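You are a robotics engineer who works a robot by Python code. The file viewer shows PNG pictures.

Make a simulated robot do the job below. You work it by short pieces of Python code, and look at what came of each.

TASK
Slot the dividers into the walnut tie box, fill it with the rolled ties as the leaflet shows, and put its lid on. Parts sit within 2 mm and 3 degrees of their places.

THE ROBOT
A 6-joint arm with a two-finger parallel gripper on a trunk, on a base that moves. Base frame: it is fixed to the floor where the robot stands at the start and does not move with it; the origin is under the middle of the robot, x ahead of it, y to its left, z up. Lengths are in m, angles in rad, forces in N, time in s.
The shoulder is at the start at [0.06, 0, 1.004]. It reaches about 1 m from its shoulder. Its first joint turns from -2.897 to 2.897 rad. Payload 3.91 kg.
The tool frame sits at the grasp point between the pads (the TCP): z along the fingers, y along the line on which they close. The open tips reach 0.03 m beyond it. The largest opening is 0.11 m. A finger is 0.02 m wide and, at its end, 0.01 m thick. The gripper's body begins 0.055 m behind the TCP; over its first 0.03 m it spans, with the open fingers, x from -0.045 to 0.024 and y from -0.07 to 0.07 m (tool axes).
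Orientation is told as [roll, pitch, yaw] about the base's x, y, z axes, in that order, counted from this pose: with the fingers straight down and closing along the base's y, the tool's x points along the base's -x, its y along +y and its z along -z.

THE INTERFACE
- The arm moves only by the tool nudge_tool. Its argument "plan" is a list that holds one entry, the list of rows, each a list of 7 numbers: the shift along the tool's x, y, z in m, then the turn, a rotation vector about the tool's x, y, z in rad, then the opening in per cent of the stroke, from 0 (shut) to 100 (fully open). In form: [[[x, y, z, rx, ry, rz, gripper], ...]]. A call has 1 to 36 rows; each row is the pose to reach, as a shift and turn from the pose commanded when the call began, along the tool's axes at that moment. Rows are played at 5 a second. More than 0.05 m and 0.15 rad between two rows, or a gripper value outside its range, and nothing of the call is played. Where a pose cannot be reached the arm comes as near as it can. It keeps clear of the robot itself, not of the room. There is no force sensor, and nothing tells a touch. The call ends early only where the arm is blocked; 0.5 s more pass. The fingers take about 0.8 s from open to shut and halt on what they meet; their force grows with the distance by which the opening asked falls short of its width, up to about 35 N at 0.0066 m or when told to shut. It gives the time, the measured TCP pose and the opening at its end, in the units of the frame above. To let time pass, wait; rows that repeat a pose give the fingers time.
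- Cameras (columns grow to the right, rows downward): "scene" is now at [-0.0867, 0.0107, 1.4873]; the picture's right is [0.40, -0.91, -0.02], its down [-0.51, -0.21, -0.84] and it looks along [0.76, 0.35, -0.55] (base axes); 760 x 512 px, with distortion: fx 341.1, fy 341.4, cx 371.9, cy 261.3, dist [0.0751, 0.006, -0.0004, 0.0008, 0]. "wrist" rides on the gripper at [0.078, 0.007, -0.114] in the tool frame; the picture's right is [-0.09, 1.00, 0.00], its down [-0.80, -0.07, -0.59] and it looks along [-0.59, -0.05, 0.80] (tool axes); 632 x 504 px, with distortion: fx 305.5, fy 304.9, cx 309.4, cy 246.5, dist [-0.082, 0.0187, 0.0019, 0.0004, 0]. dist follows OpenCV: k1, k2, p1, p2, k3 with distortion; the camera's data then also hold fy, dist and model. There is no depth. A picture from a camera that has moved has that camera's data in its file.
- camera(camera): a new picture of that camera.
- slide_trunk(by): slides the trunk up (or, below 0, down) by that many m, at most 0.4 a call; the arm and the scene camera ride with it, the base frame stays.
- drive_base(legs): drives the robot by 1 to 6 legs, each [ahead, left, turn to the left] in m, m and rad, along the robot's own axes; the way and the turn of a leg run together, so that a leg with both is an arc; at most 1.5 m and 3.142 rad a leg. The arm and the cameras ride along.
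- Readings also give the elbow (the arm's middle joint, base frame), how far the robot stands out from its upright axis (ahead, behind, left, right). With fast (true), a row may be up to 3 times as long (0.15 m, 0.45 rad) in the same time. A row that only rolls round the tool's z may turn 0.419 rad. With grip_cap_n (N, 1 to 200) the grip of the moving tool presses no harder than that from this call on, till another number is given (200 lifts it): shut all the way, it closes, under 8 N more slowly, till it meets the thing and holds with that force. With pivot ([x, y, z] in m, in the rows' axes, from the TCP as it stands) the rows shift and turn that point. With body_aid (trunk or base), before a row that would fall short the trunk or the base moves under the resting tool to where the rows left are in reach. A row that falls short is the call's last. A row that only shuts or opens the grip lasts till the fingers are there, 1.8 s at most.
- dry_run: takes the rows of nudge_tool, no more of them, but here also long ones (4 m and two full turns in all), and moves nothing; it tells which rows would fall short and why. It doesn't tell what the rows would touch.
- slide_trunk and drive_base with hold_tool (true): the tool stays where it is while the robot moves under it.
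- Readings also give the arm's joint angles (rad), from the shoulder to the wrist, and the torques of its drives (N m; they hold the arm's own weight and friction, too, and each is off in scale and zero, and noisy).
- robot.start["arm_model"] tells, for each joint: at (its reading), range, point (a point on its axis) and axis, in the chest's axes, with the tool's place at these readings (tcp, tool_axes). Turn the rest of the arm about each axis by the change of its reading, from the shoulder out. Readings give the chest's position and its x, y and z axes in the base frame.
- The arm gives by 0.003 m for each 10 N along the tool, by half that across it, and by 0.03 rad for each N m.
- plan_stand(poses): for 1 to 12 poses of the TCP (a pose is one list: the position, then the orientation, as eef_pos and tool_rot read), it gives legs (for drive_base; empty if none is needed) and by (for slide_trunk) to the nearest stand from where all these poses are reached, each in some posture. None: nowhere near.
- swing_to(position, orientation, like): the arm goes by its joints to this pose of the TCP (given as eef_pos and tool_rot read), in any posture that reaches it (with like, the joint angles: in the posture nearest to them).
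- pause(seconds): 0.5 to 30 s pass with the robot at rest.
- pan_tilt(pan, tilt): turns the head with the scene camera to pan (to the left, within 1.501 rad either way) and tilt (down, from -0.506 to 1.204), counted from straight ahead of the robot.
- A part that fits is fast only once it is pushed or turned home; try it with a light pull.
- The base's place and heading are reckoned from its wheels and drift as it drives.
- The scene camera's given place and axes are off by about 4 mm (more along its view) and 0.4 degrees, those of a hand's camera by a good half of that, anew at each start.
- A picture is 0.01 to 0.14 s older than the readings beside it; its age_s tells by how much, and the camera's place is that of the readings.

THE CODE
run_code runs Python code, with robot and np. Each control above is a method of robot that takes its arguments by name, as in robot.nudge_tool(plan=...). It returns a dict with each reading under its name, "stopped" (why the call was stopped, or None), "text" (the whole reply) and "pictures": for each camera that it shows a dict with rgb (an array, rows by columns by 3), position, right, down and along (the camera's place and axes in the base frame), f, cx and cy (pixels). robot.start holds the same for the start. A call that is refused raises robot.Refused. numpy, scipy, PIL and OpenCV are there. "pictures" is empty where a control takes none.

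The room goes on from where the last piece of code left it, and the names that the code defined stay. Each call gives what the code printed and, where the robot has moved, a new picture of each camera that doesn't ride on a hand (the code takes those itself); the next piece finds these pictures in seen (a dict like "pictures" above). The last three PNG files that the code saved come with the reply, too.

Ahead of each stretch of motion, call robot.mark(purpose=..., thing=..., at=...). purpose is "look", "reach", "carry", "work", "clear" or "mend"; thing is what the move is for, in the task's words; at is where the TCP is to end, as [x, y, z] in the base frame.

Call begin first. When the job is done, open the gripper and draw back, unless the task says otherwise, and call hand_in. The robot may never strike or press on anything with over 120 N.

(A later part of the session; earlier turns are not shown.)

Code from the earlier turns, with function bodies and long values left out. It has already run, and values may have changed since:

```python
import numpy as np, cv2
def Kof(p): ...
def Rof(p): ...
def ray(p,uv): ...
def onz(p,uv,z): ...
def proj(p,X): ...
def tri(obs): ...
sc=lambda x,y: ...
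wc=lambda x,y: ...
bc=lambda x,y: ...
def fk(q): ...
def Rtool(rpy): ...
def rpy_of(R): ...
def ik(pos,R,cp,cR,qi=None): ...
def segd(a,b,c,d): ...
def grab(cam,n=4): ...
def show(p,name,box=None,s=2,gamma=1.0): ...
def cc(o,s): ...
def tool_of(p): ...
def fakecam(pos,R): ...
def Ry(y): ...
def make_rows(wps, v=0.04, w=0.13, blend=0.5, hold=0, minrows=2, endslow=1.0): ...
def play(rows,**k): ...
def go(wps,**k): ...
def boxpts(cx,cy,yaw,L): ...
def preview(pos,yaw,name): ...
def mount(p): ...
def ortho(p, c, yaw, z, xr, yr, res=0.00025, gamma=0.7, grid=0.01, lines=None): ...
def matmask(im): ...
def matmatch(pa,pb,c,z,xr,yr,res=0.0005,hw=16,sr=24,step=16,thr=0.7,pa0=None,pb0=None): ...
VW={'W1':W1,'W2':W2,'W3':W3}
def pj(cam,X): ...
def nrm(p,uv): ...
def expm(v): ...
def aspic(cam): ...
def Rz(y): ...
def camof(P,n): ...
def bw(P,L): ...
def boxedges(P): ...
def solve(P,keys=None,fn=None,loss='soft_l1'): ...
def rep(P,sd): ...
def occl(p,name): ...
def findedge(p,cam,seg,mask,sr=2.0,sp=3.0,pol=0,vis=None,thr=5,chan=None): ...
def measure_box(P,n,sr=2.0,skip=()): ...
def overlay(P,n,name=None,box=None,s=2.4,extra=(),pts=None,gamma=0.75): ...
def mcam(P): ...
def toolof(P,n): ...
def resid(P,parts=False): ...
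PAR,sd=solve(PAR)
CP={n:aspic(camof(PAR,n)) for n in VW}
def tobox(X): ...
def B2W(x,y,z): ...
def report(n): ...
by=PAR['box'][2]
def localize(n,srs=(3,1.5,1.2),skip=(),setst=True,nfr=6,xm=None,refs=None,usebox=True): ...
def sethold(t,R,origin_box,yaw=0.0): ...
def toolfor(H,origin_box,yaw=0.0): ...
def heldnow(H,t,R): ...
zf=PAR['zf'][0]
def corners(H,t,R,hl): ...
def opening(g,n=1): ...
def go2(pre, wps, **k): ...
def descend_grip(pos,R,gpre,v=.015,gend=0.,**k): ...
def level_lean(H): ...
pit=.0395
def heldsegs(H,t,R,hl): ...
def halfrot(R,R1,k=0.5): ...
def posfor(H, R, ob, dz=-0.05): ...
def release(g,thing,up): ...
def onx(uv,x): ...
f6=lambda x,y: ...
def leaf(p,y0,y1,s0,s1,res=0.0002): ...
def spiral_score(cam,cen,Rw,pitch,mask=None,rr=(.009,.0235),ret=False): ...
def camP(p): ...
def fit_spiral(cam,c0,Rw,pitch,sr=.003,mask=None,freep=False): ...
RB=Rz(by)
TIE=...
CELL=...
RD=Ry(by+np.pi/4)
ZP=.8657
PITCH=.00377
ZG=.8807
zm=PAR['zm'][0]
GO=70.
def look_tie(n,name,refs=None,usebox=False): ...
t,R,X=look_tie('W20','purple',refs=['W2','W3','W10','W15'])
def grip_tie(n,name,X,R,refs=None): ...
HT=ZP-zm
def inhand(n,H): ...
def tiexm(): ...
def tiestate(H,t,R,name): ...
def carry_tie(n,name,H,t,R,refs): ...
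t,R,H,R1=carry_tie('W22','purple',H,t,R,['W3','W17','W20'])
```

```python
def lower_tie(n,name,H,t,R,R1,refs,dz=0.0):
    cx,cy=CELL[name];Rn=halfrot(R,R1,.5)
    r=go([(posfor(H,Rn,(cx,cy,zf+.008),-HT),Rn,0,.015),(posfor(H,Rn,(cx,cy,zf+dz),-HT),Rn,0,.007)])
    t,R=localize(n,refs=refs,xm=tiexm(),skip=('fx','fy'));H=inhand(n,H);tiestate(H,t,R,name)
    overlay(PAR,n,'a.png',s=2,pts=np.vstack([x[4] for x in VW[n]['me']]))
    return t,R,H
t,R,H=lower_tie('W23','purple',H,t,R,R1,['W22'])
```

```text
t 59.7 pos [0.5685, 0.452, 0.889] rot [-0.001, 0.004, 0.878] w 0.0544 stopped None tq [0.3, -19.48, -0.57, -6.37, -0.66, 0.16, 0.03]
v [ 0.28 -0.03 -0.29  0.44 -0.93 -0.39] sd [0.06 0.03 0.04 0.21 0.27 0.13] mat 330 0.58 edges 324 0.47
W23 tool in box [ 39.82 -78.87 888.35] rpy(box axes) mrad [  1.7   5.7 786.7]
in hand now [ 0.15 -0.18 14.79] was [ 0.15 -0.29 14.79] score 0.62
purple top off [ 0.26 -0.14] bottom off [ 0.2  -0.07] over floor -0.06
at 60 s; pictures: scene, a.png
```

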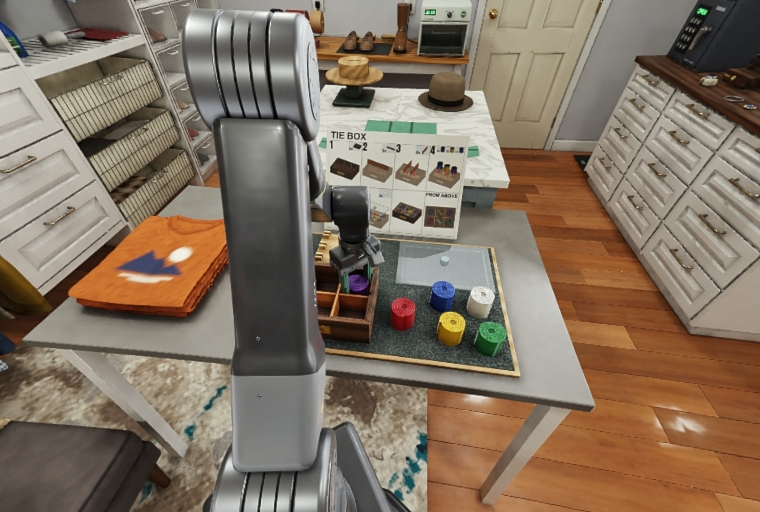

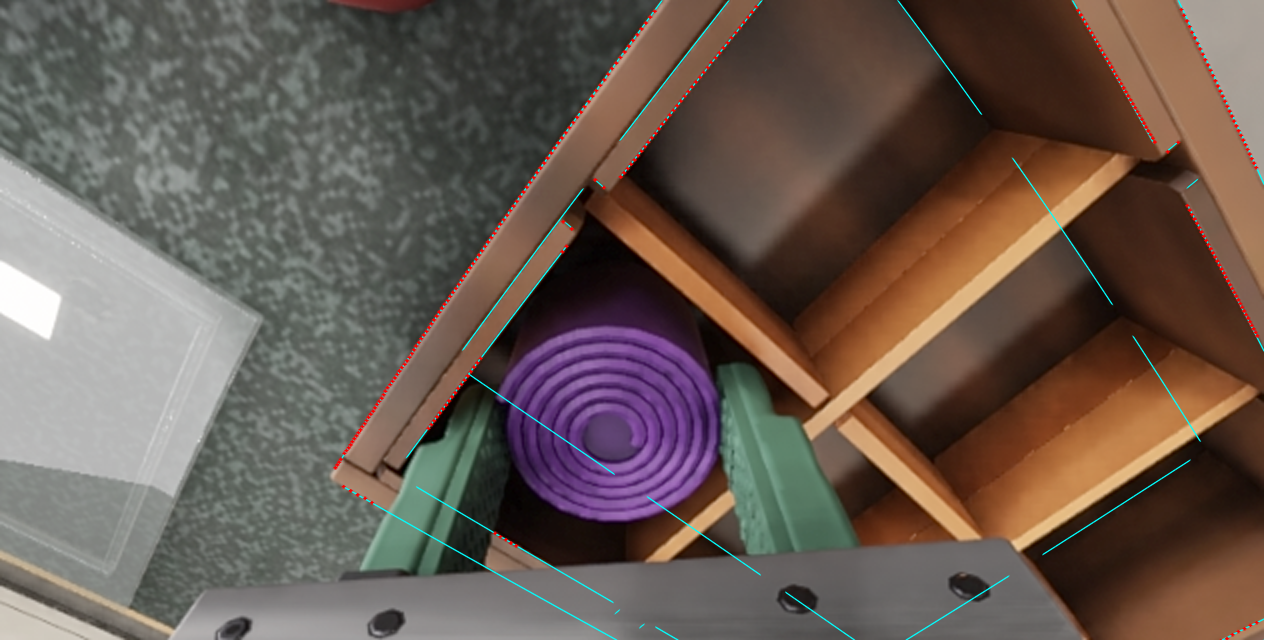

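```python
GR=54.5
def check_ties(n,names):
    for nm in names:
        X,s,_=fit_spiral(camP(CP[n]),B2W(*CELL[nm],zf+HT),RB,PITCH,sr=.003,mask=occl(CP[n],'W') if nm!='green' else None)
        print('  ',nm,'off',((tobox(X)[:2]-CELL[nm])*1000).round(2),'score',round(s,2))
def release_tie(n,name,refs):
    release(GR,name+' tie',.045)
    t,R=localize(n,refs=refs,xm=tiexm(),skip=('fx','fy'));check_ties(n,[name]);return t,R
def reach_tie(name,t,R):
    tg=B2W(*TIE[name],ZG);robot.mark(purpose='reach',thing=name+' tie',at=[float(x) for x in tg])
    dv=tg-t;dv[2]=0;u=dv/np.linalg.norm(dv);hi=lambda p_,z:np.array([p_[0],p_[1],z])
    return go([(hi(t,.91),R,GR,.015),(hi(t,.932),R,GR,.025),(hi(t+u*.03,.945),RD,GR+3,.035),(hi(tg-u*.02,.94),RD,GO),(hi(tg,.925),RD,GO,.03),(hi(tg,.908),RD,GO,.02)])
t,R=release_tie('W24','purple',['W22'])
r=reach_tie('yellow',t,R)
t,R,X=look_tie('W25','yellow',refs=['W17','W18','W22'])
```

```text
t 60.9 pos [0.5686, 0.4525, 0.8889] rot [-0.002, 0.002, 0.878] w 0.0601 stopped None tq [1.38, -19.78, -0.54, -6.53, -0.64, 0.14, -0.06]
v [-0.53  0.6  -1.5  -1.27  0.84 -0.91] sd [0.06 0.04 0.04 0.22 0.28 0.13] mat 329 0.53 edges 326 0.55
W24 tool in box [ 39.73 -78.08 888.48] rpy(box axes) mrad [  0.4   4.  786.5]
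   purple off [3. 3.] score 0.0
t 65.0 pos [0.5058, 0.2197, 0.9082] rot [-0.003, 0.0, 0.877] w 0.0775 stopped None tq [0.7, -17.44, -0.62, -6.13, -0.72, 0.06, 0.01]
v [-0.81  0.83 -0.63 -1.01  0.85 -0.34] sd [0.3  0.27 0.37 1.26 1.28 0.93] mat 74 0.13 edges 0 None
W25 tool in box [ -44.32 -304.41  908.75] rpy(box axes) mrad [  0.2  -1.1 788.7]
yellow at [ -42.4 -306.8  865.7] score 0.66 free pitch 3.784 in tool [ 0.39 -3.06 43.05]
at 65 s; pictures: scene, a.png
```

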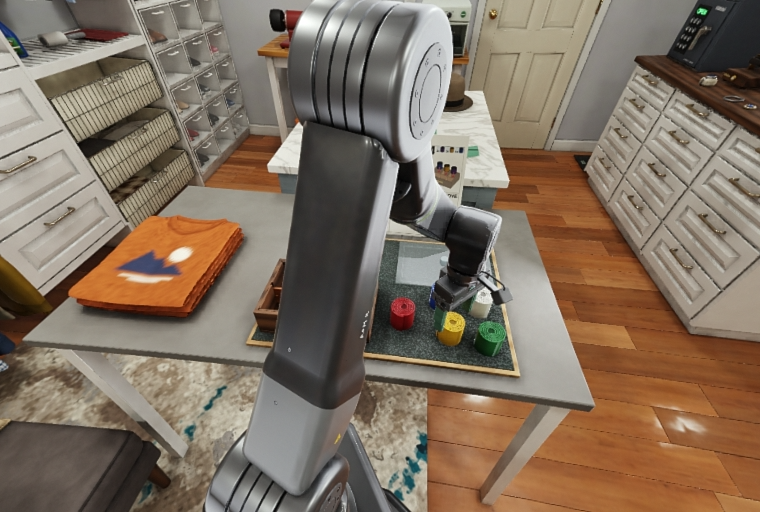

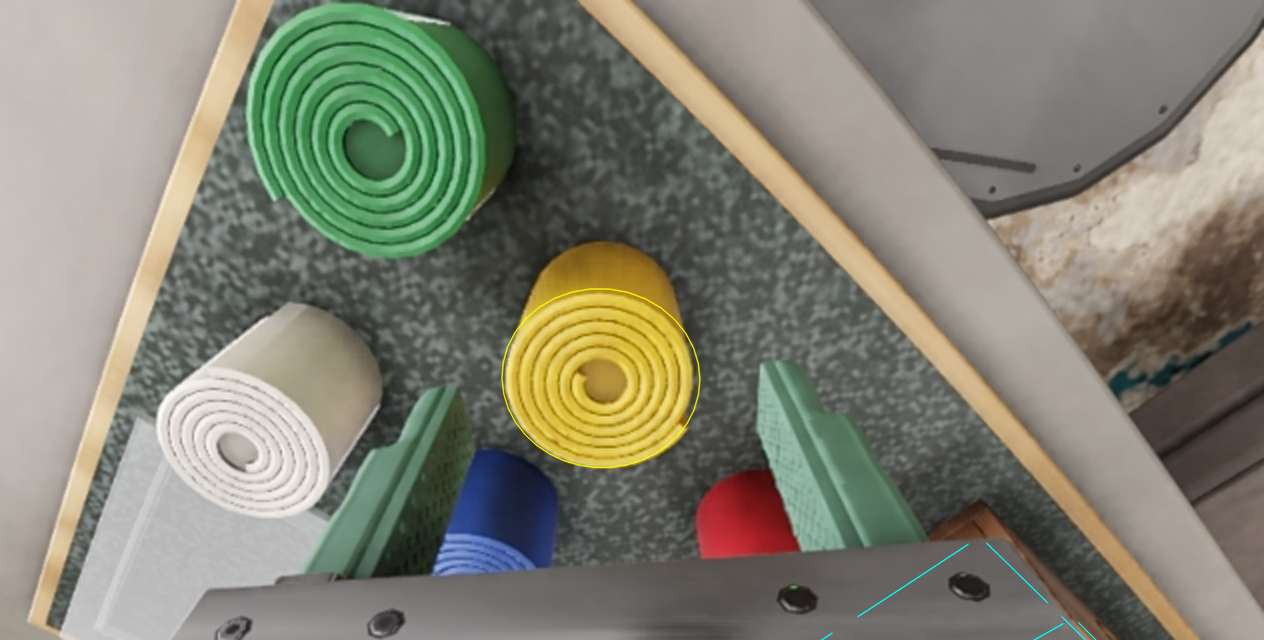

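```python
def bodymask():
    m=np.zeros((504,632),np.uint8);cv2.fillPoly(m,[np.array([[0,390],[60,340],[75,288],[520,265],[545,290],[548,335],[632,440],[632,504],[0,504]],np.int32)],1);return m
BM=bodymask()
def check_ties(n,names):
    for nm in names:
        X,s,_=fit_spiral(camP(CP[n]),B2W(*CELL[nm],zf+HT),RB,PITCH,sr=.003,mask=BM)
        print('  ',nm,'off',((tobox(X)[:2]-CELL[nm])*1000).round(2),'score',round(s,2))
check_ties('W24',['purple'])
for nm in('green','white'):
    Xg,s,_=fit_spiral(camP(CP['W25']),B2W(*TIE[nm],ZP),RB,PITCH,sr=.005);print(nm,tobox(Xg),s);TIE[nm]=tuple(tobox(Xg)[:2])
Xg,s,_=fit_spiral(camP(CP['W17']),B2W(*TIE['blue'],ZP),RB,PITCH,sr=.004);print('blue',tobox(Xg),s)
if s>0.3: TIE['blue']=tuple(tobox(Xg)[:2])
t,R,H=grip_tie('W26','yellow',X,R,refs=['W17','W25'])
```

```text
purple off [0.79 0.07] score 0.63
green [-0.0556 -0.3879  0.8657] 0.6344712123205506
white [ 0.048  -0.3803  0.8657] 0.6169941469855715
blue [ 0.0541 -0.2904  0.8657] 0.36856958173229853
t 67.7 pos [0.5069, 0.2135, 0.882] rot [-0.003, -0.003, 0.871] w 0.055 stopped None tq [1.48, -18.18, -0.53, -5.45, -0.69, 0.0, -0.01]
v [-1.26  1.53  0.13  0.58  0.28  1.45] sd [0.19 0.14 0.12 0.69 1.   0.29] mat 188 0.1 edges 0 None
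W26 tool in box [ -42.91 -307.9   880.72] rpy(box axes) mrad [ -1.7  -2.3 781. ]
yellow at [ -41.51 -306.94  865.7 ] score 0.63 free pitch 3.771 in tool [-1.63 -0.28 15.03]
at 68 s; pictures: scene, a.png
```

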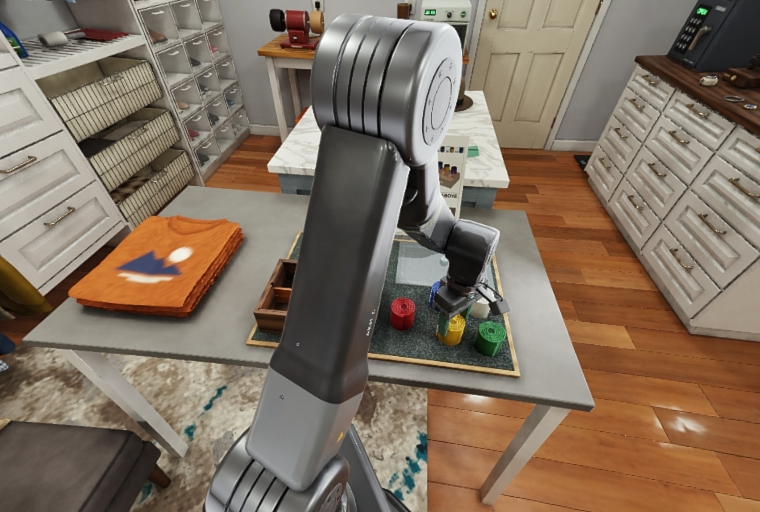

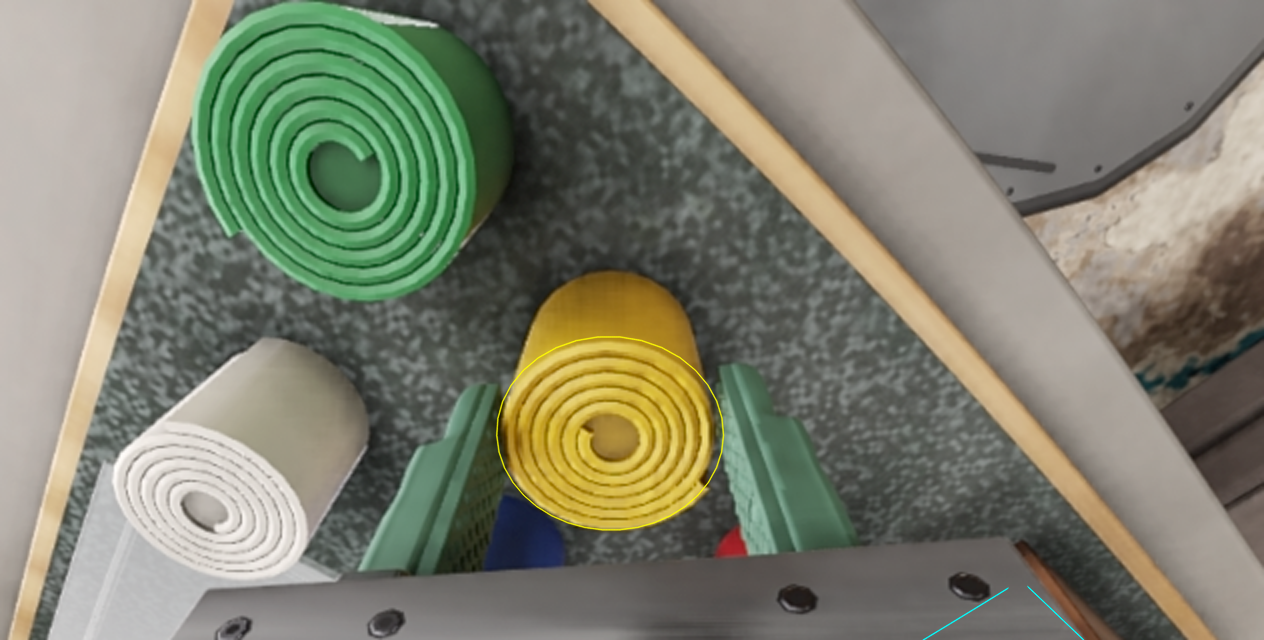

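```python
t,R,H,R1=carry_tie('W27','yellow',H,t,R,['W17','W22']);check_ties('W27',['purple'])
```

```text
t 71.7 pos [0.5584, 0.5281, 0.9168] rot [-0.004, -0.001, 0.869] w 0.055 stopped None tq [1.15, -19.14, -0.57, -6.62, -0.65, -0.01, -0.03]
v [-0.35  0.    0.59  2.28 -1.69 -0.52] sd [0.07 0.09 0.04 0.44 0.33 0.15] mat 151 0.57 edges 464 0.55
W27 tool in box [ 37.4   -1.22 916.14] rpy(box axes) mrad [ -2.3  -3.  777.6]
in hand now [-1.57 -0.13 15.03] was [-1.63 -0.28 15.03] score 0.64
yellow top off [-0.84 -0.21] bottom off [-0.79 -0.21] over floor 27.49
   purple off [ 0.79 -0.42] score 0.64
at 72 s; pictures: scene, a.png
```

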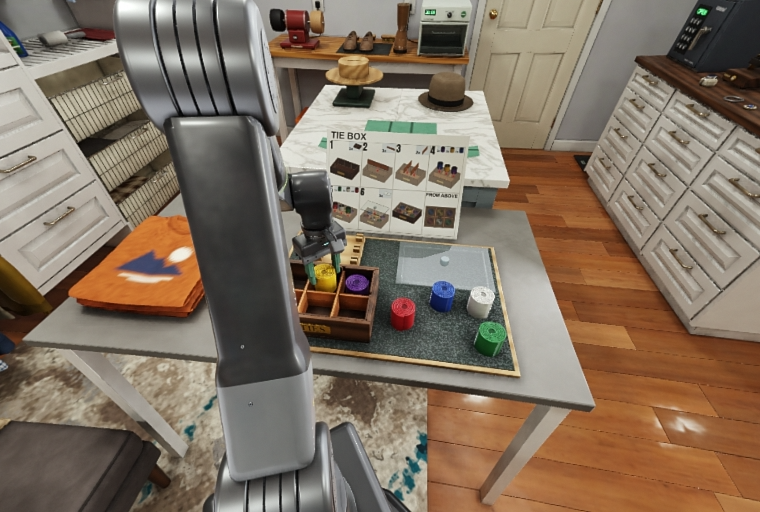

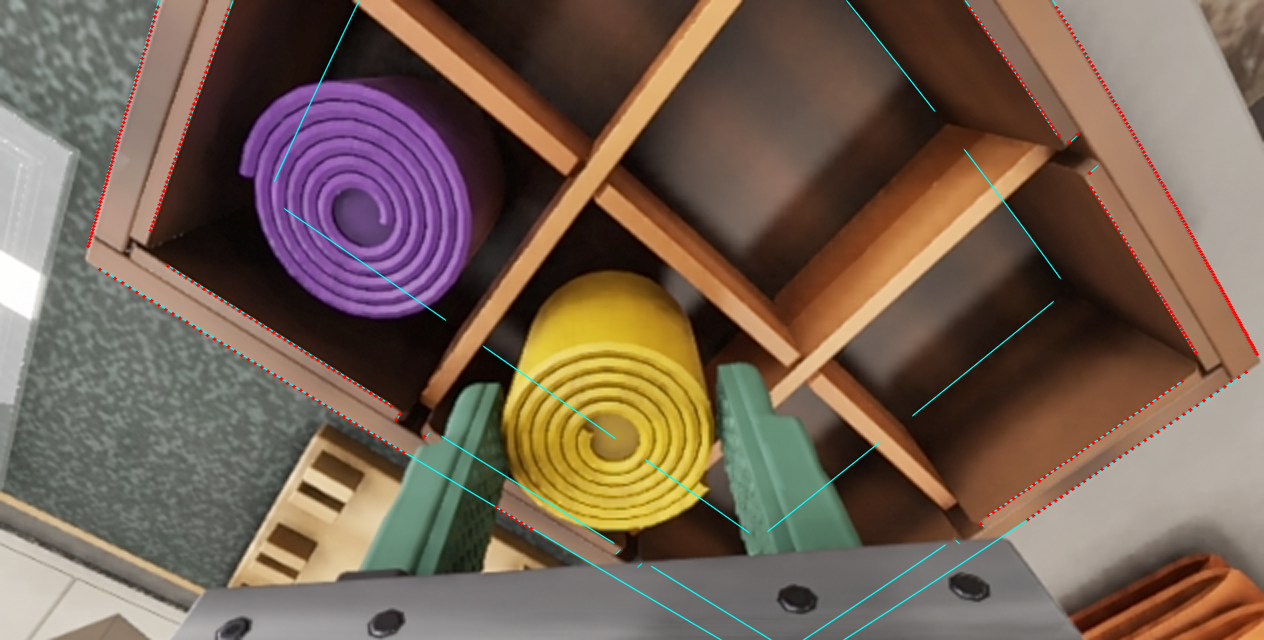

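```python
t,R=localize('W27',refs=[],xm=tiexm(),skip=('fx','fy'));tiestate(H,t,R,'yellow');check_ties('W27',['purple'])
t,R,H=lower_tie('W28','yellow',H,t,R,R1,[])
```

```text
v [-0.24  0.11  0.64  1.77 -0.27 -1.92] sd [0.16 0.12 0.05 0.59 0.84 0.25] mat 0 None edges 463 0.42
W27 tool in box [ 37.42  -1.26 916.08] rpy(box axes) mrad [ -1.5  -1.7 776.2]
yellow top off [-0.84 -0.25] bottom off [-0.87 -0.27] over floor 27.43
   purple off [ 0.62 -0.47] score 0.64
t 73.0 pos [0.5607, 0.5286, 0.8894] rot [-0.003, 0.002, 0.879] w 0.055 stopped None tq [0.87, -19.53, -0.53, -6.22, -0.69, 0.0, 0.01]
v [-2.17  1.17 -0.05 -4.8  -1.06  1.04] sd [0.15 0.21 0.11 1.01 0.95 0.59] mat 0 None edges 282 0.6
W28 tool in box [ 39.05  -0.74 889.91] rpy(box axes) mrad [ -5.6   3.7 788.1]
in hand now [-1.54 -0.11 15.03] was [-1.57 -0.13 15.03] score 0.64
yellow top off [0.74 0.17] bottom off [ 0.66 -0.2 ] over floor 1.26
at 73 s; pictures: scene, a.png
```

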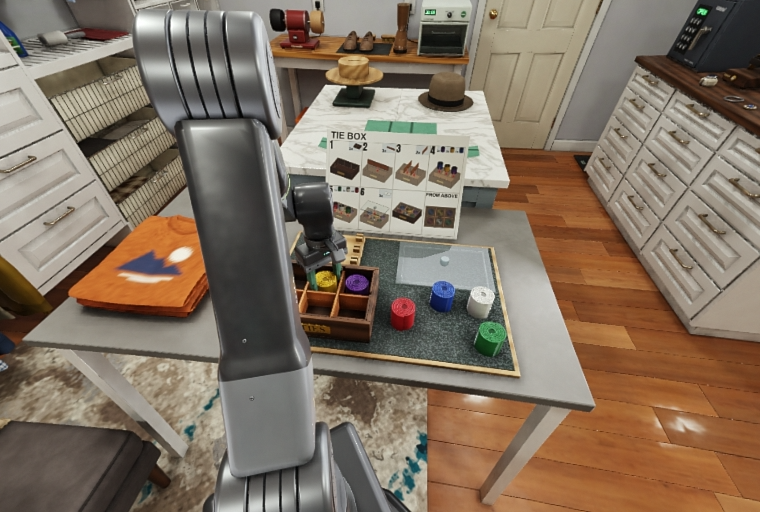

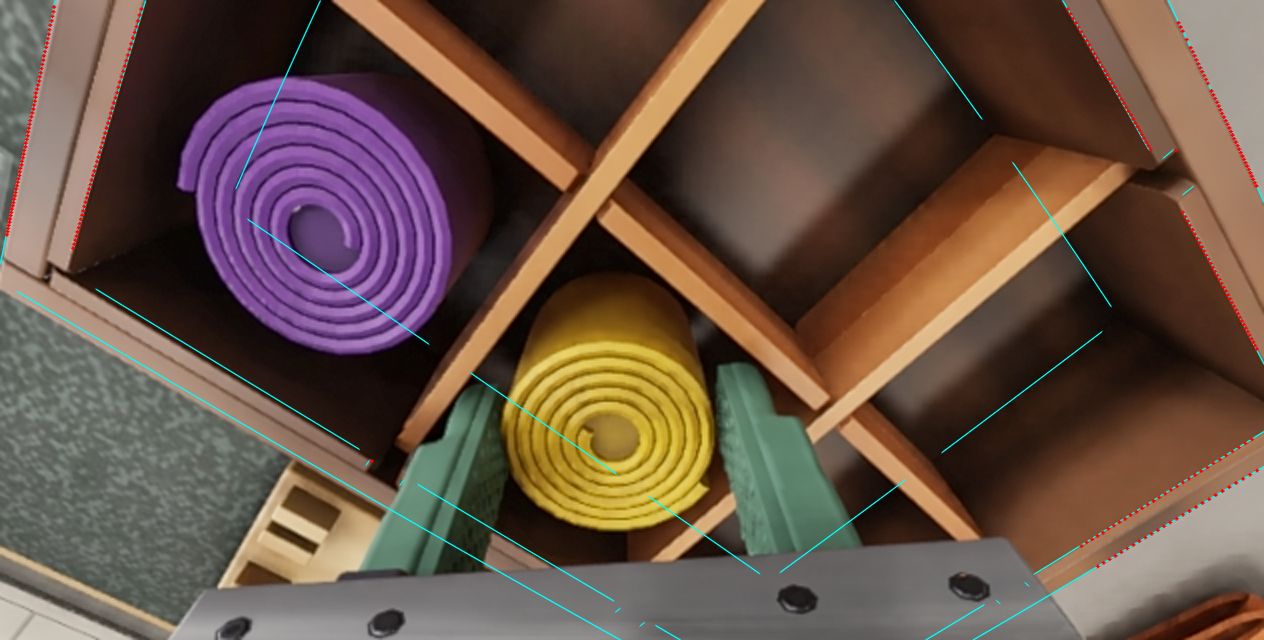

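```python
PAR['vW28']=np.zeros(6)
t,R=localize('W28',refs=['W27'],srs=(4,3,2,1.5,1.2),xm=tiexm(),skip=('fx','fy'));tiestate(H,t,R,'yellow');check_ties('W28',['purple'])
overlay(PAR,'W28','a.png',s=2,pts=np.vstack([x[4] for x in VW['W28']['me']]))
```

```text
v [-2.18 -0.01 -0.78  0.43  1.59 -2.31] sd [0.04 0.09 0.04 0.43 0.24 0.15] mat 179 0.09 edges 400 0.7
W28 tool in box [ 38.85  -1.5  889.31] rpy(box axes) mrad [ -0.2   1.3 784.8]
yellow top off [ 0.51 -0.5 ] bottom off [ 0.31 -0.59] over floor 0.66
   purple off [ 0.64 -0.46] score 0.63
at 73 s; pictures: a.png
```

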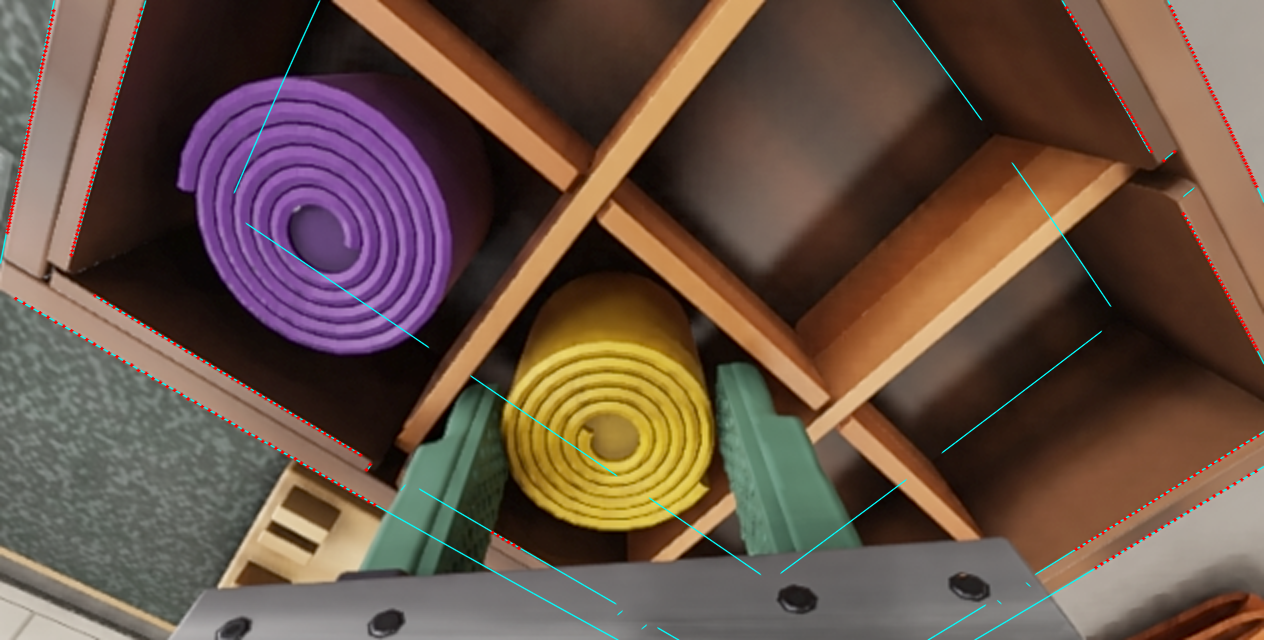

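```python
localize.__defaults__=((4.5,3,2,1.5,1.2),)+localize.__defaults__[1:]
def set_release(n,name,H,t,R,refs,k=0.6):
    cx,cy=CELL[name];dv=posfor(H,R,(cx,cy,zf),-HT)-t;dv[:2]*=k
    dv[2]=min(dv[2],0)
    d_=[float(x) for x in R.T@dv]
    robot.mark(purpose='clear',thing=name+' tie',at=[float(x) for x in t+[0,0,.045]])
    rows=([d_+[0,0,0,0.]] if dv[2]<-.0003 else [])
    rows+=[(d_ if rows else [0,0,0])+[0,0,0,GR]]
    play(rows)
    t,R=localize(n,refs=refs,xm=tiexm(),skip=('fx','fy'));check_ties(n,[name]);return t,R
GR=54.
t,R=set_release('W29','yellow',H,t,R,['W27'])
r=reach_tie('blue',t,R)
t,R,X=look_tie('W30','blue',refs=['W17','W22','W25'])
```

```text
t 74.5 pos [0.5592, 0.5286, 0.8886] rot [-0.003, 0.003, 0.879] w 0.0596 stopped None tq [0.94, -19.44, -0.48, -6.4, -0.63, 0.15, -0.02]
v [-0.29 -1.75 -0.89  1.13  4.57 -2.48] sd [0.04 0.09 0.04 0.45 0.24 0.15] mat 178 0.3 edges 387 0.77
W29 tool in box [ 39.15  -1.23 888.42] rpy(box axes) mrad [  2.5   4.7 785.3]
   yellow off [-0.52  0.29] score 0.64
t 77.7 pos [0.6003, 0.2422, 0.9074] rot [-0.007, -0.009, 0.879] w 0.0766 stopped None tq [0.72, -21.96, -0.54, -7.32, -0.77, 0.1, 0.02]
v [-1.52  1.22 -0.34 -0.37  1.82 -0.4 ] sd [0.16 0.18 0.12 0.83 0.62 0.28] mat 260 0.24 edges 0 None
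W30 tool in box [  52.23 -289.17  907.79] rpy(box axes) mrad [ -4.9  -8.9 789. ]
blue at [  54.33 -290.42  865.7 ] score 0.66 free pitch 3.775 in tool [-0.22 -2.16 42.11]
at 78 s; pictures: scene, a.png
```

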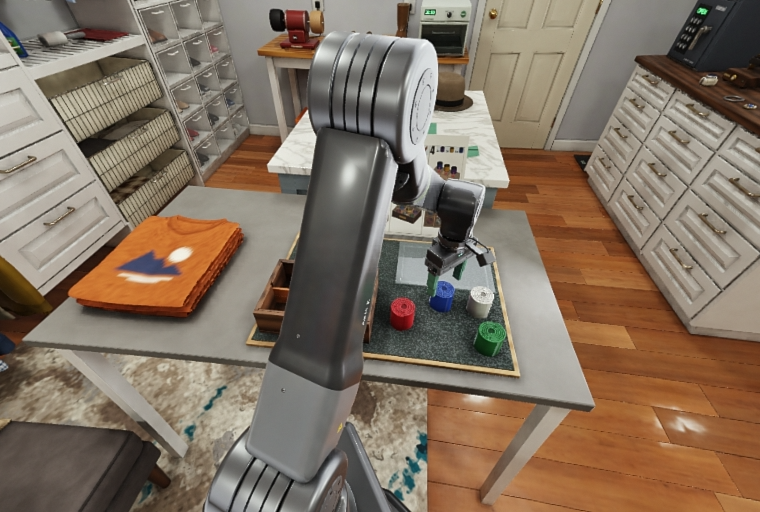

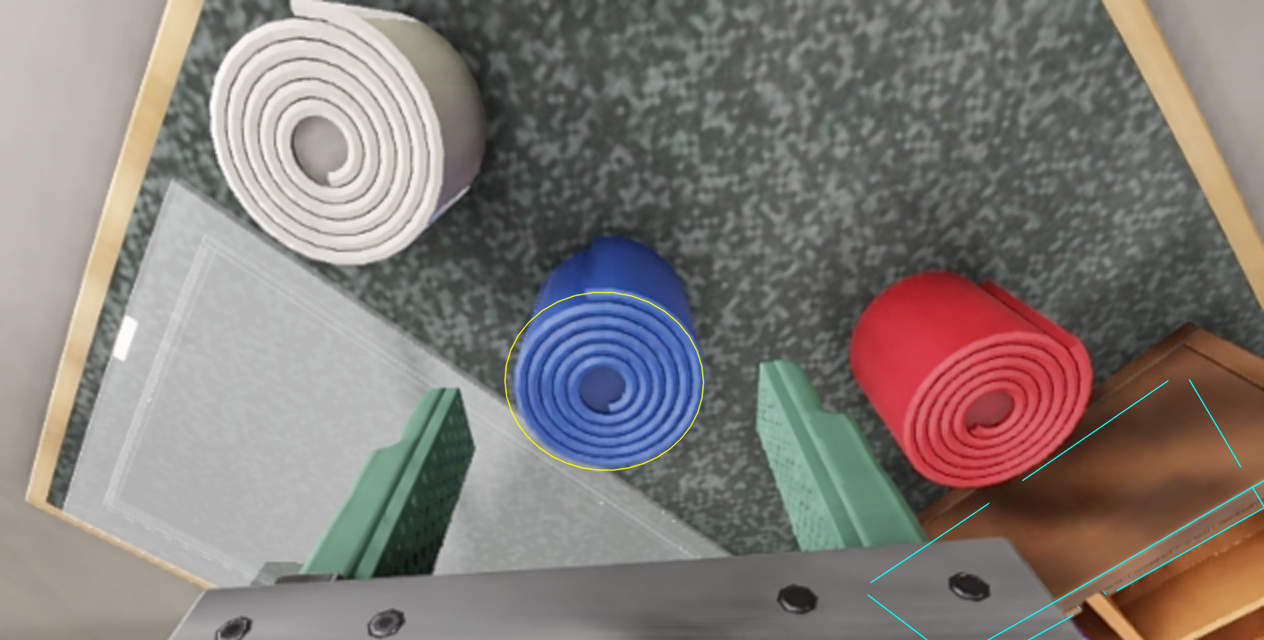

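```python
t,R,H=grip_tie('W31','blue',X,R,refs=['W22','W30'])
```

```text
t 80.4 pos [0.6019, 0.2409, 0.8825] rot [0.0, -0.006, 0.872] w 0.0548 stopped None tq [1.04, -22.39, -0.55, -7.02, -0.7, 0.04, -0.06]
v [-0.95  0.44 -0.25  0.51  0.25  0.47] sd [0.13 0.12 0.08 0.68 0.64 0.22] mat 296 0.13 edges 0 None
W31 tool in box [  54.34 -291.03  881.39] rpy(box axes) mrad [  1.8  -5.9 780. ]
blue at [  55.55 -290.17  865.7 ] score 0.61 free pitch 3.82 in tool [-1.37 -0.26 15.7 ]
at 80 s; pictures: scene, a.png
```

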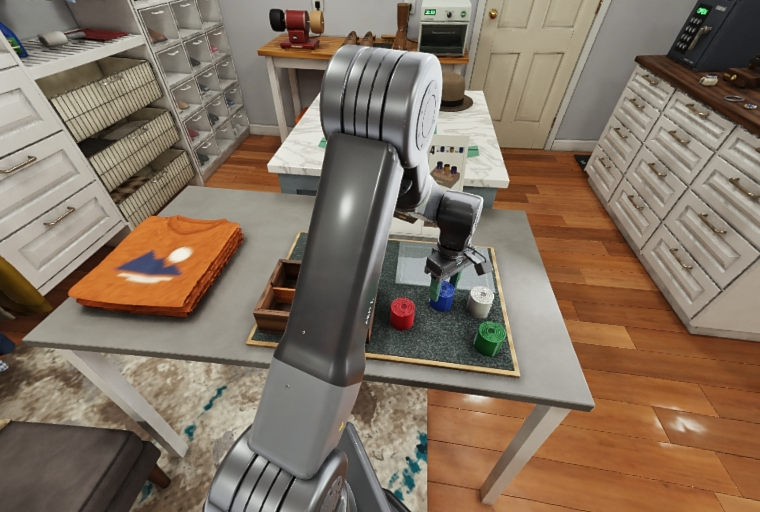

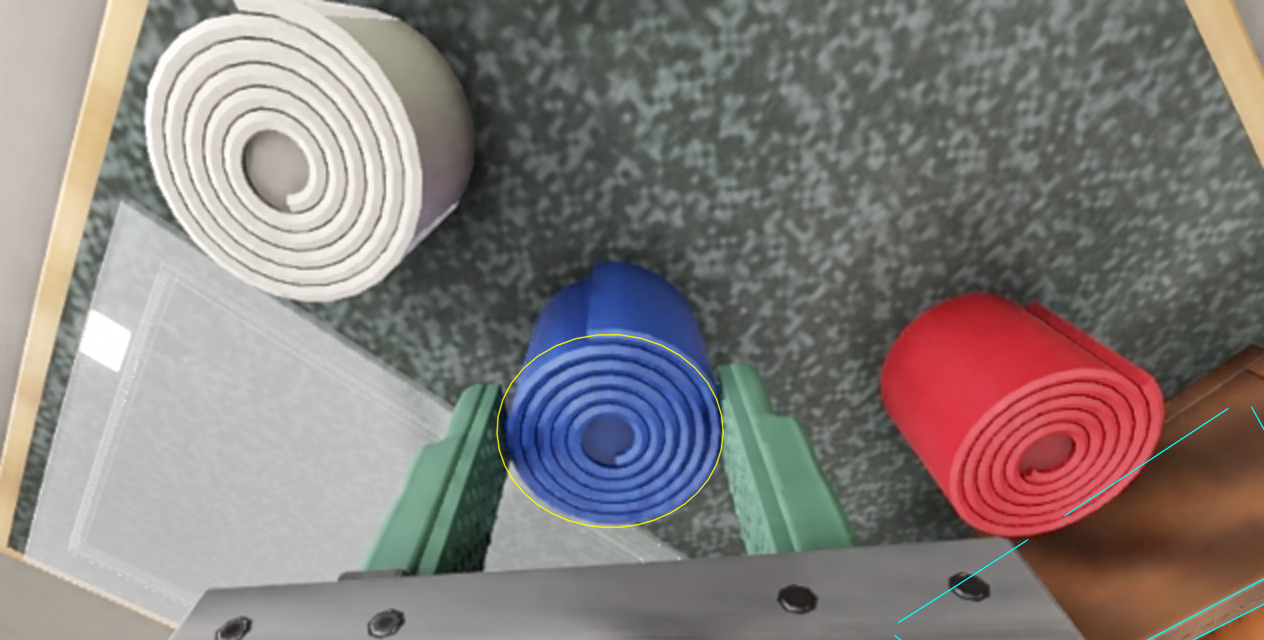

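```python
t,R,H,R1=carry_tie('W32','blue',H,t,R,['W27','W6']);check_ties('W32',['yellow','purple'])
```

```text
t 84.1 pos [0.552, 0.6076, 0.916] rot [-0.003, -0.002, 0.872] w 0.0548 stopped None tq [1.07, -20.47, -0.61, -6.74, -0.76, 0.01, -0.01]
v [-0.46  0.22 -0.79  1.    2.28 -3.03] sd [0.09 0.13 0.04 0.66 0.44 0.18] mat 68 0.64 edges 331 0.28
W32 tool in box [ 39.48  77.82 914.62] rpy(box axes) mrad [  0.   -1.5 776.7]
in hand now [-1.35 -0.19 15.7 ] was [-1.37 -0.26 15.7 ] score 0.62
blue top off [ 1.1  -0.36] bottom off [ 0.99 -0.59] over floor 25.3
   yellow off [-0.52  0.32] score 0.64
   purple off [0.6  0.01] score 0.61
at 84 s; pictures: scene, a.png
```

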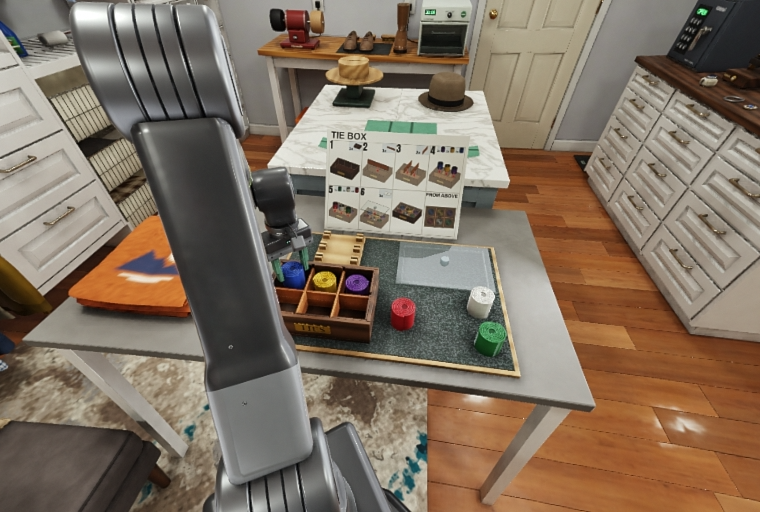

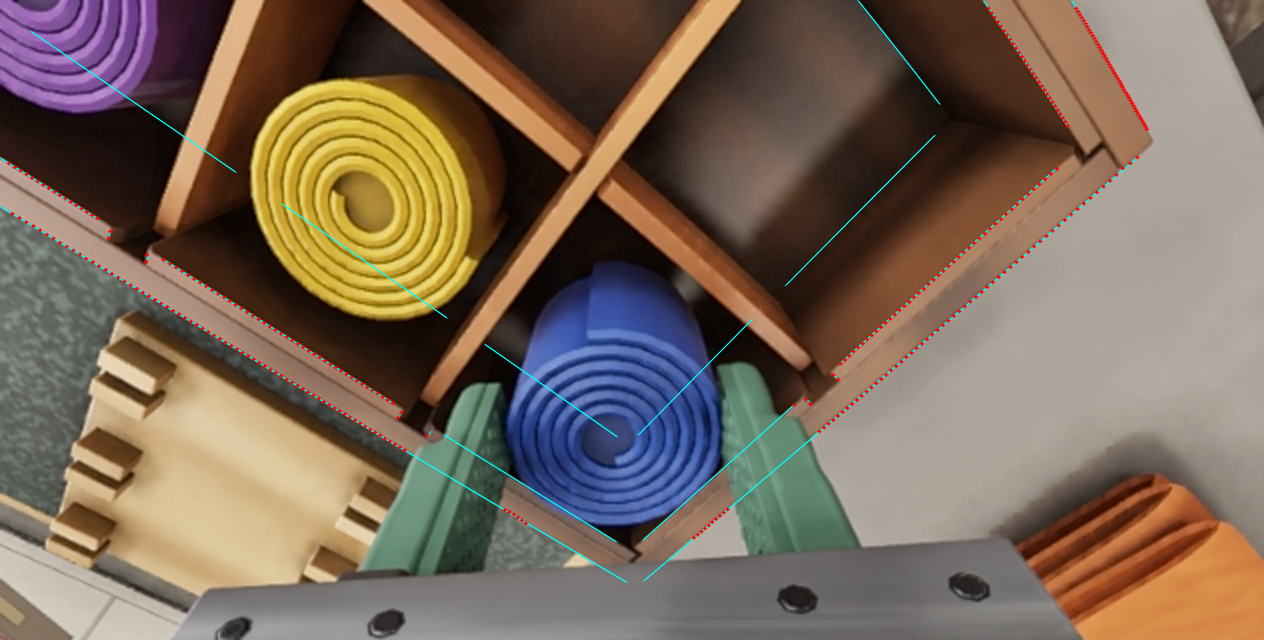

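```python
t,R,H=lower_tie('W33','blue',H,t,R,R1,['W32'],dz=-.0003)
```

```text
t 85.4 pos [0.5508, 0.6084, 0.8903] rot [-0.003, -0.002, 0.872] w 0.0548 stopped None tq [0.68, -19.98, -0.63, -6.68, -0.71, -0.01, 0.01]
code11:10: RuntimeWarning: overflow encountered in cast
  im=cv2.remap(p['rgb'],u.reshape(X.shape).astype(np.float32),v.reshape(X.shape).astype(np.float32),cv2.INTER_CUBIC)
v [-0.46 -0.53 -1.01  1.25  2.26 -2.82] sd [0.19 0.16 0.06 0.91 1.04 0.46] mat 1 0.32 edges 279 0.34
W33 tool in box [ 37.3   79.03 889.99] rpy(box axes) mrad [ -0.4  -1.3 776.9]
in hand now [-1.31 -0.19 15.7 ] was [-1.35 -0.19 15.7 ] score 0.63
blue top off [-1.12  0.83] bottom off [-1.21  0.57] over floor 0.67
at 85 s; pictures: scene, a.png
```

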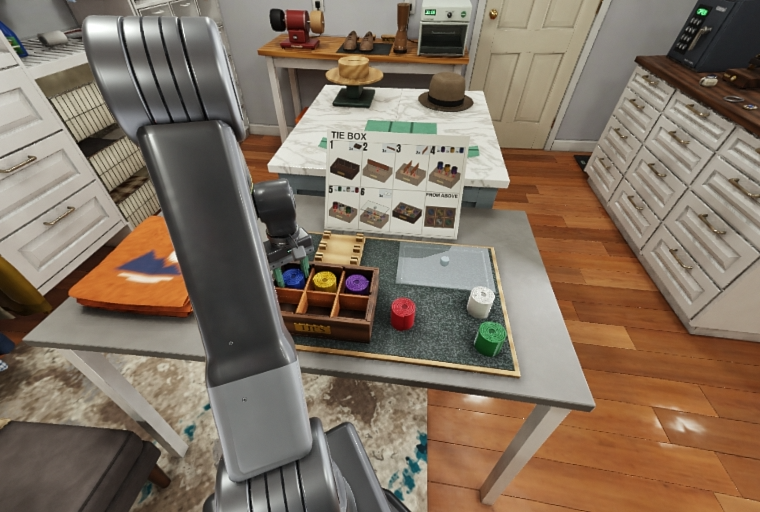

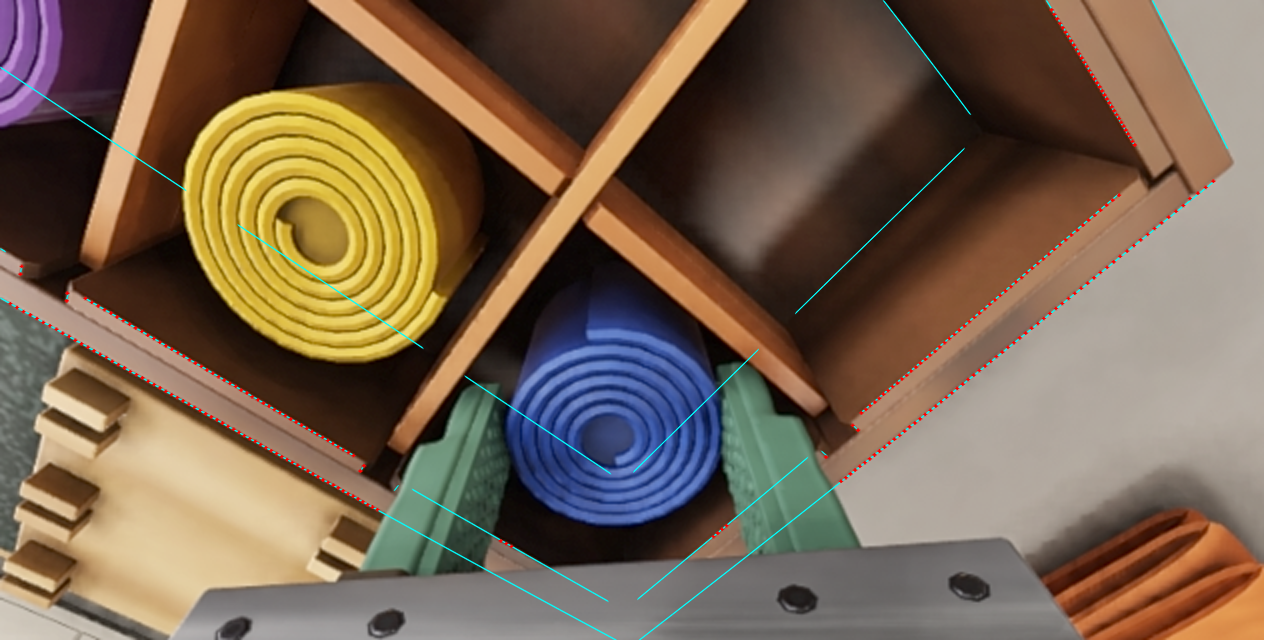

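```python
def trim(n,name,H,t,R,refs,k=0.7):
    cx,cy=CELL[name];dv=posfor(H,R,(cx,cy,zf),-HT)-t;dv[:2]*=k;dv[2]=min(dv[2],0)
    play([[float(x) for x in R.T@dv]+[0,0,0,0.]])
    t,R=localize(n,refs=refs,xm=tiexm(),skip=('fx','fy'));H=inhand(n,H);tiestate(H,t,R,name);return t,R,H
t,R,H=trim('W34','blue',H,t,R,[])
```

```text
t 86.0 pos [0.5512, 0.608, 0.8895] rot [-0.003, -0.002, 0.872] w 0.0548 stopped None tq [0.99, -19.87, -0.48, -6.45, -0.62, 0.11, -0.02]
v [-1.13  1.   -1.65  1.18  1.36 -2.4 ] sd [0.2  0.17 0.06 0.97 1.08 0.52] mat 0 None edges 283 0.36
W34 tool in box [ 38.38  78.26 889.05] rpy(box axes) mrad [  0.6  -1.5 777.2]
in hand now [-1.31 -0.18 15.7 ] was [-1.31 -0.19 15.7 ] score 0.62
blue top off [-0.06  0.08] bottom off [-0.19 -0.14] over floor -0.27
at 86 s; pictures: scene
```

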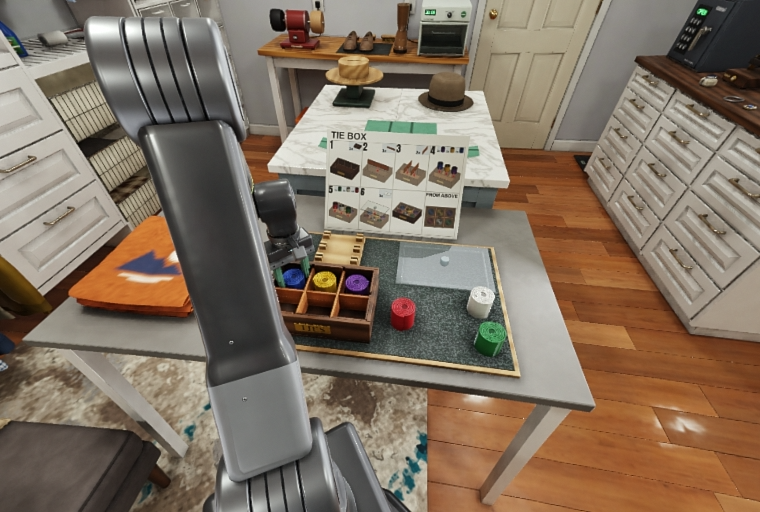

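```python
t,R=release_tie('W35','blue',[])
r=reach_tie('green',t,R)
t,R,X=look_tie('W36','green',refs=['W25','W26','W30'])
```

```text
t 86.7 pos [0.5511, 0.6081, 0.889] rot [-0.002, -0.001, 0.879] w 0.0596 stopped None tq [0.71, -19.77, -0.53, -6.17, -0.75, 0.0, -0.01]
v [ 0.38  0.41 -0.75  1.74  1.19 -5.85] sd [0.18 0.17 0.05 0.95 0.96 0.5 ] mat 0 None edges 280 0.35
W35 tool in box [ 38.79  78.48 888.51] rpy(box axes) mrad [  0.9  -1.  783.7]
   blue off [ 0.09 -0.03] score 0.64
t 91.3 pos [0.5026, 0.1349, 0.9085] rot [-0.007, -0.005, 0.881] w 0.0766 stopped None tq [0.73, -19.37, -0.5, -7.04, -0.77, 0.09, 0.01]
v [-0.16  1.46 -0.94  0.62  0.27  2.03] sd [0.23 0.19 0.21 0.9  0.9  0.5 ] mat 196 0.1 edges 0 None
W36 tool in box [ -54.31 -387.04  907.91] rpy(box axes) mrad [ -4.1  -1.6 791. ]
green at [ -55.64 -387.79  865.7 ] score 0.66 free pitch 3.788 in tool [ 1.54  0.59 42.21]
at 91 s; pictures: scene, a.png
```

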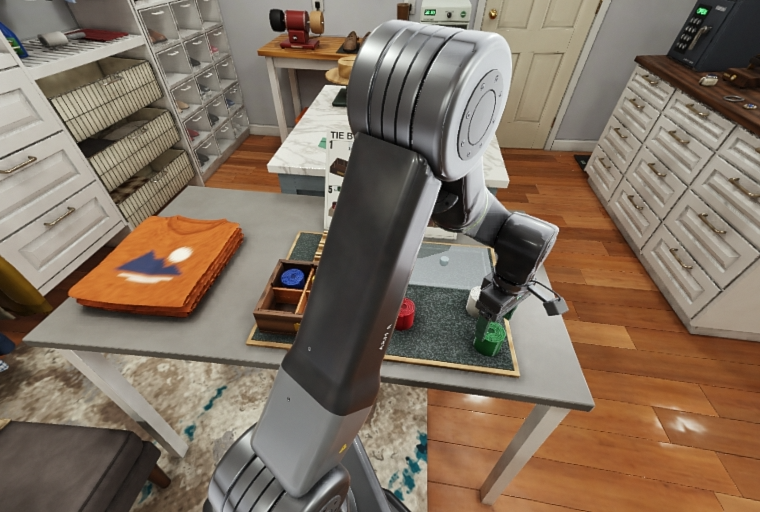

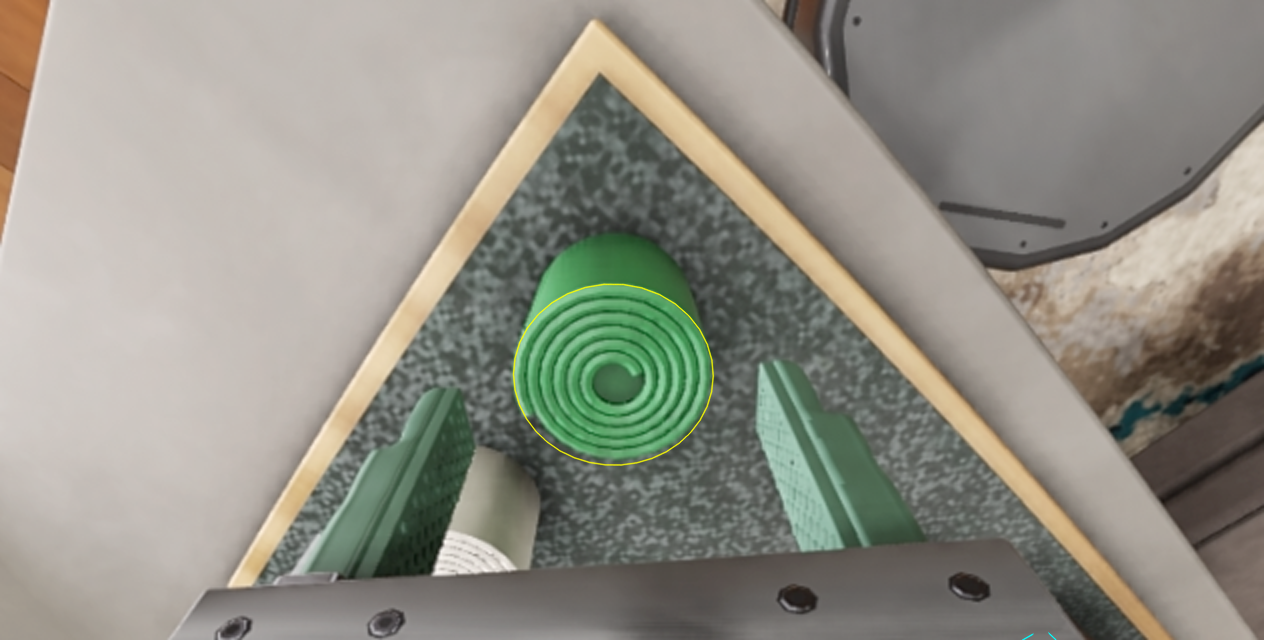

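```python
t,R,H=grip_tie('W37','green',X+RB@[.0003,.0006,0],R,refs=['W25','W36'])
```

```text
t 93.8 pos [0.5, 0.1352, 0.8813] rot [0.001, -0.006, 0.875] w 0.0546 stopped None tq [1.23, -20.86, -0.58, -6.21, -0.73, -0.04, -0.06]
v [-0.18  1.29 -0.72  0.06  0.21  1.06] sd [0.19 0.17 0.17 0.88 0.94 0.45] mat 119 0.11 edges 0 None
W37 tool in box [ -56.46 -387.11  880.59] rpy(box axes) mrad [  3.   -5.5 784.8]
green at [ -56.26 -387.38  865.7 ] score 0.61 free pitch 3.786 in tool [ 0.13 -0.37 14.88]
at 94 s; pictures: scene, a.png
```

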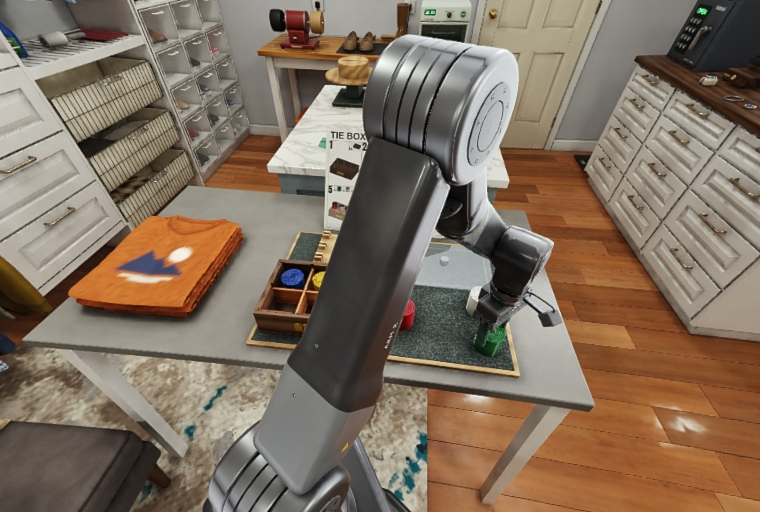

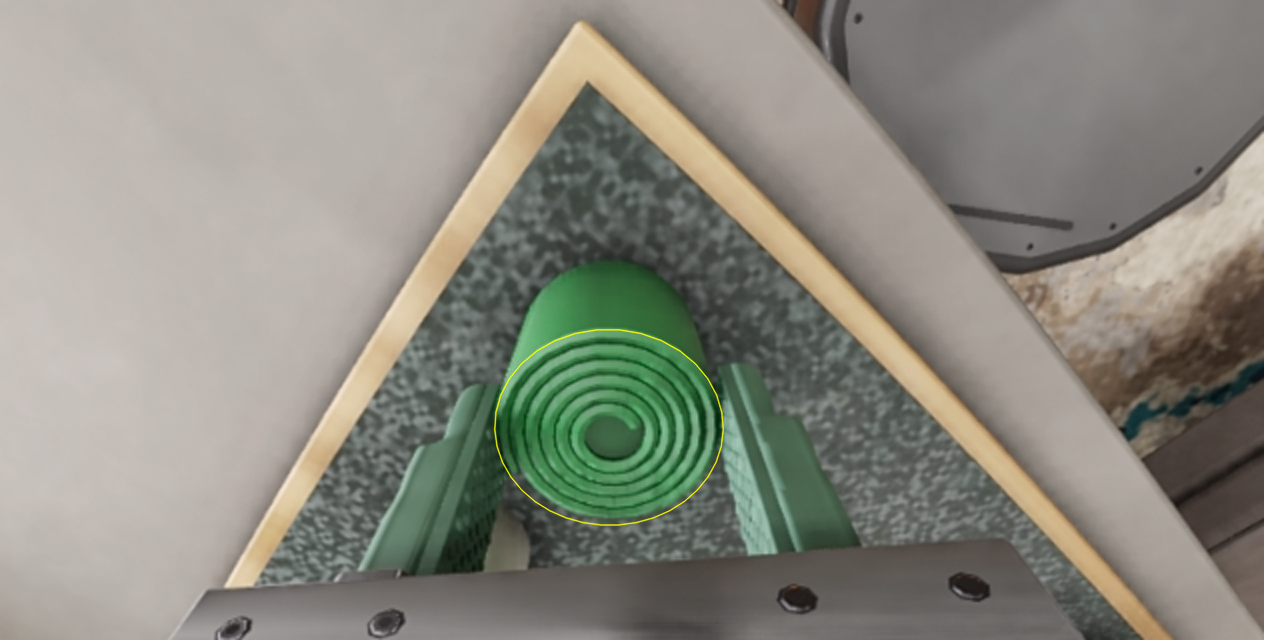

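```python
t,R,H,R1=carry_tie('W38','green',H,t,R,['W17','W22','W30'])
```

```text
t 98.0 pos [0.4889, 0.4428, 0.9163] rot [-0.001, -0.003, 0.875] w 0.0546 stopped None tq [1.11, -14.87, -0.5, -5.71, -0.65, 0.01, -0.03]
v [-2.15 -0.89  1.19 -0.49  0.79 -4.45] sd [0.06 0.08 0.14 0.43 0.4  0.17] mat 381 0.61 edges 321 0.75
W38 tool in box [-39.64 -79.6  916.92] rpy(box axes) mrad [  1.5  -0.5 781.4]
in hand now [ 0.25 -0.27 14.88] was [ 0.13 -0.37 14.88] score 0.62
green top off [-0.14 -0.95] bottom off [-0.28 -1.19] over floor 28.41
at 98 s; pictures: scene, a.png
```

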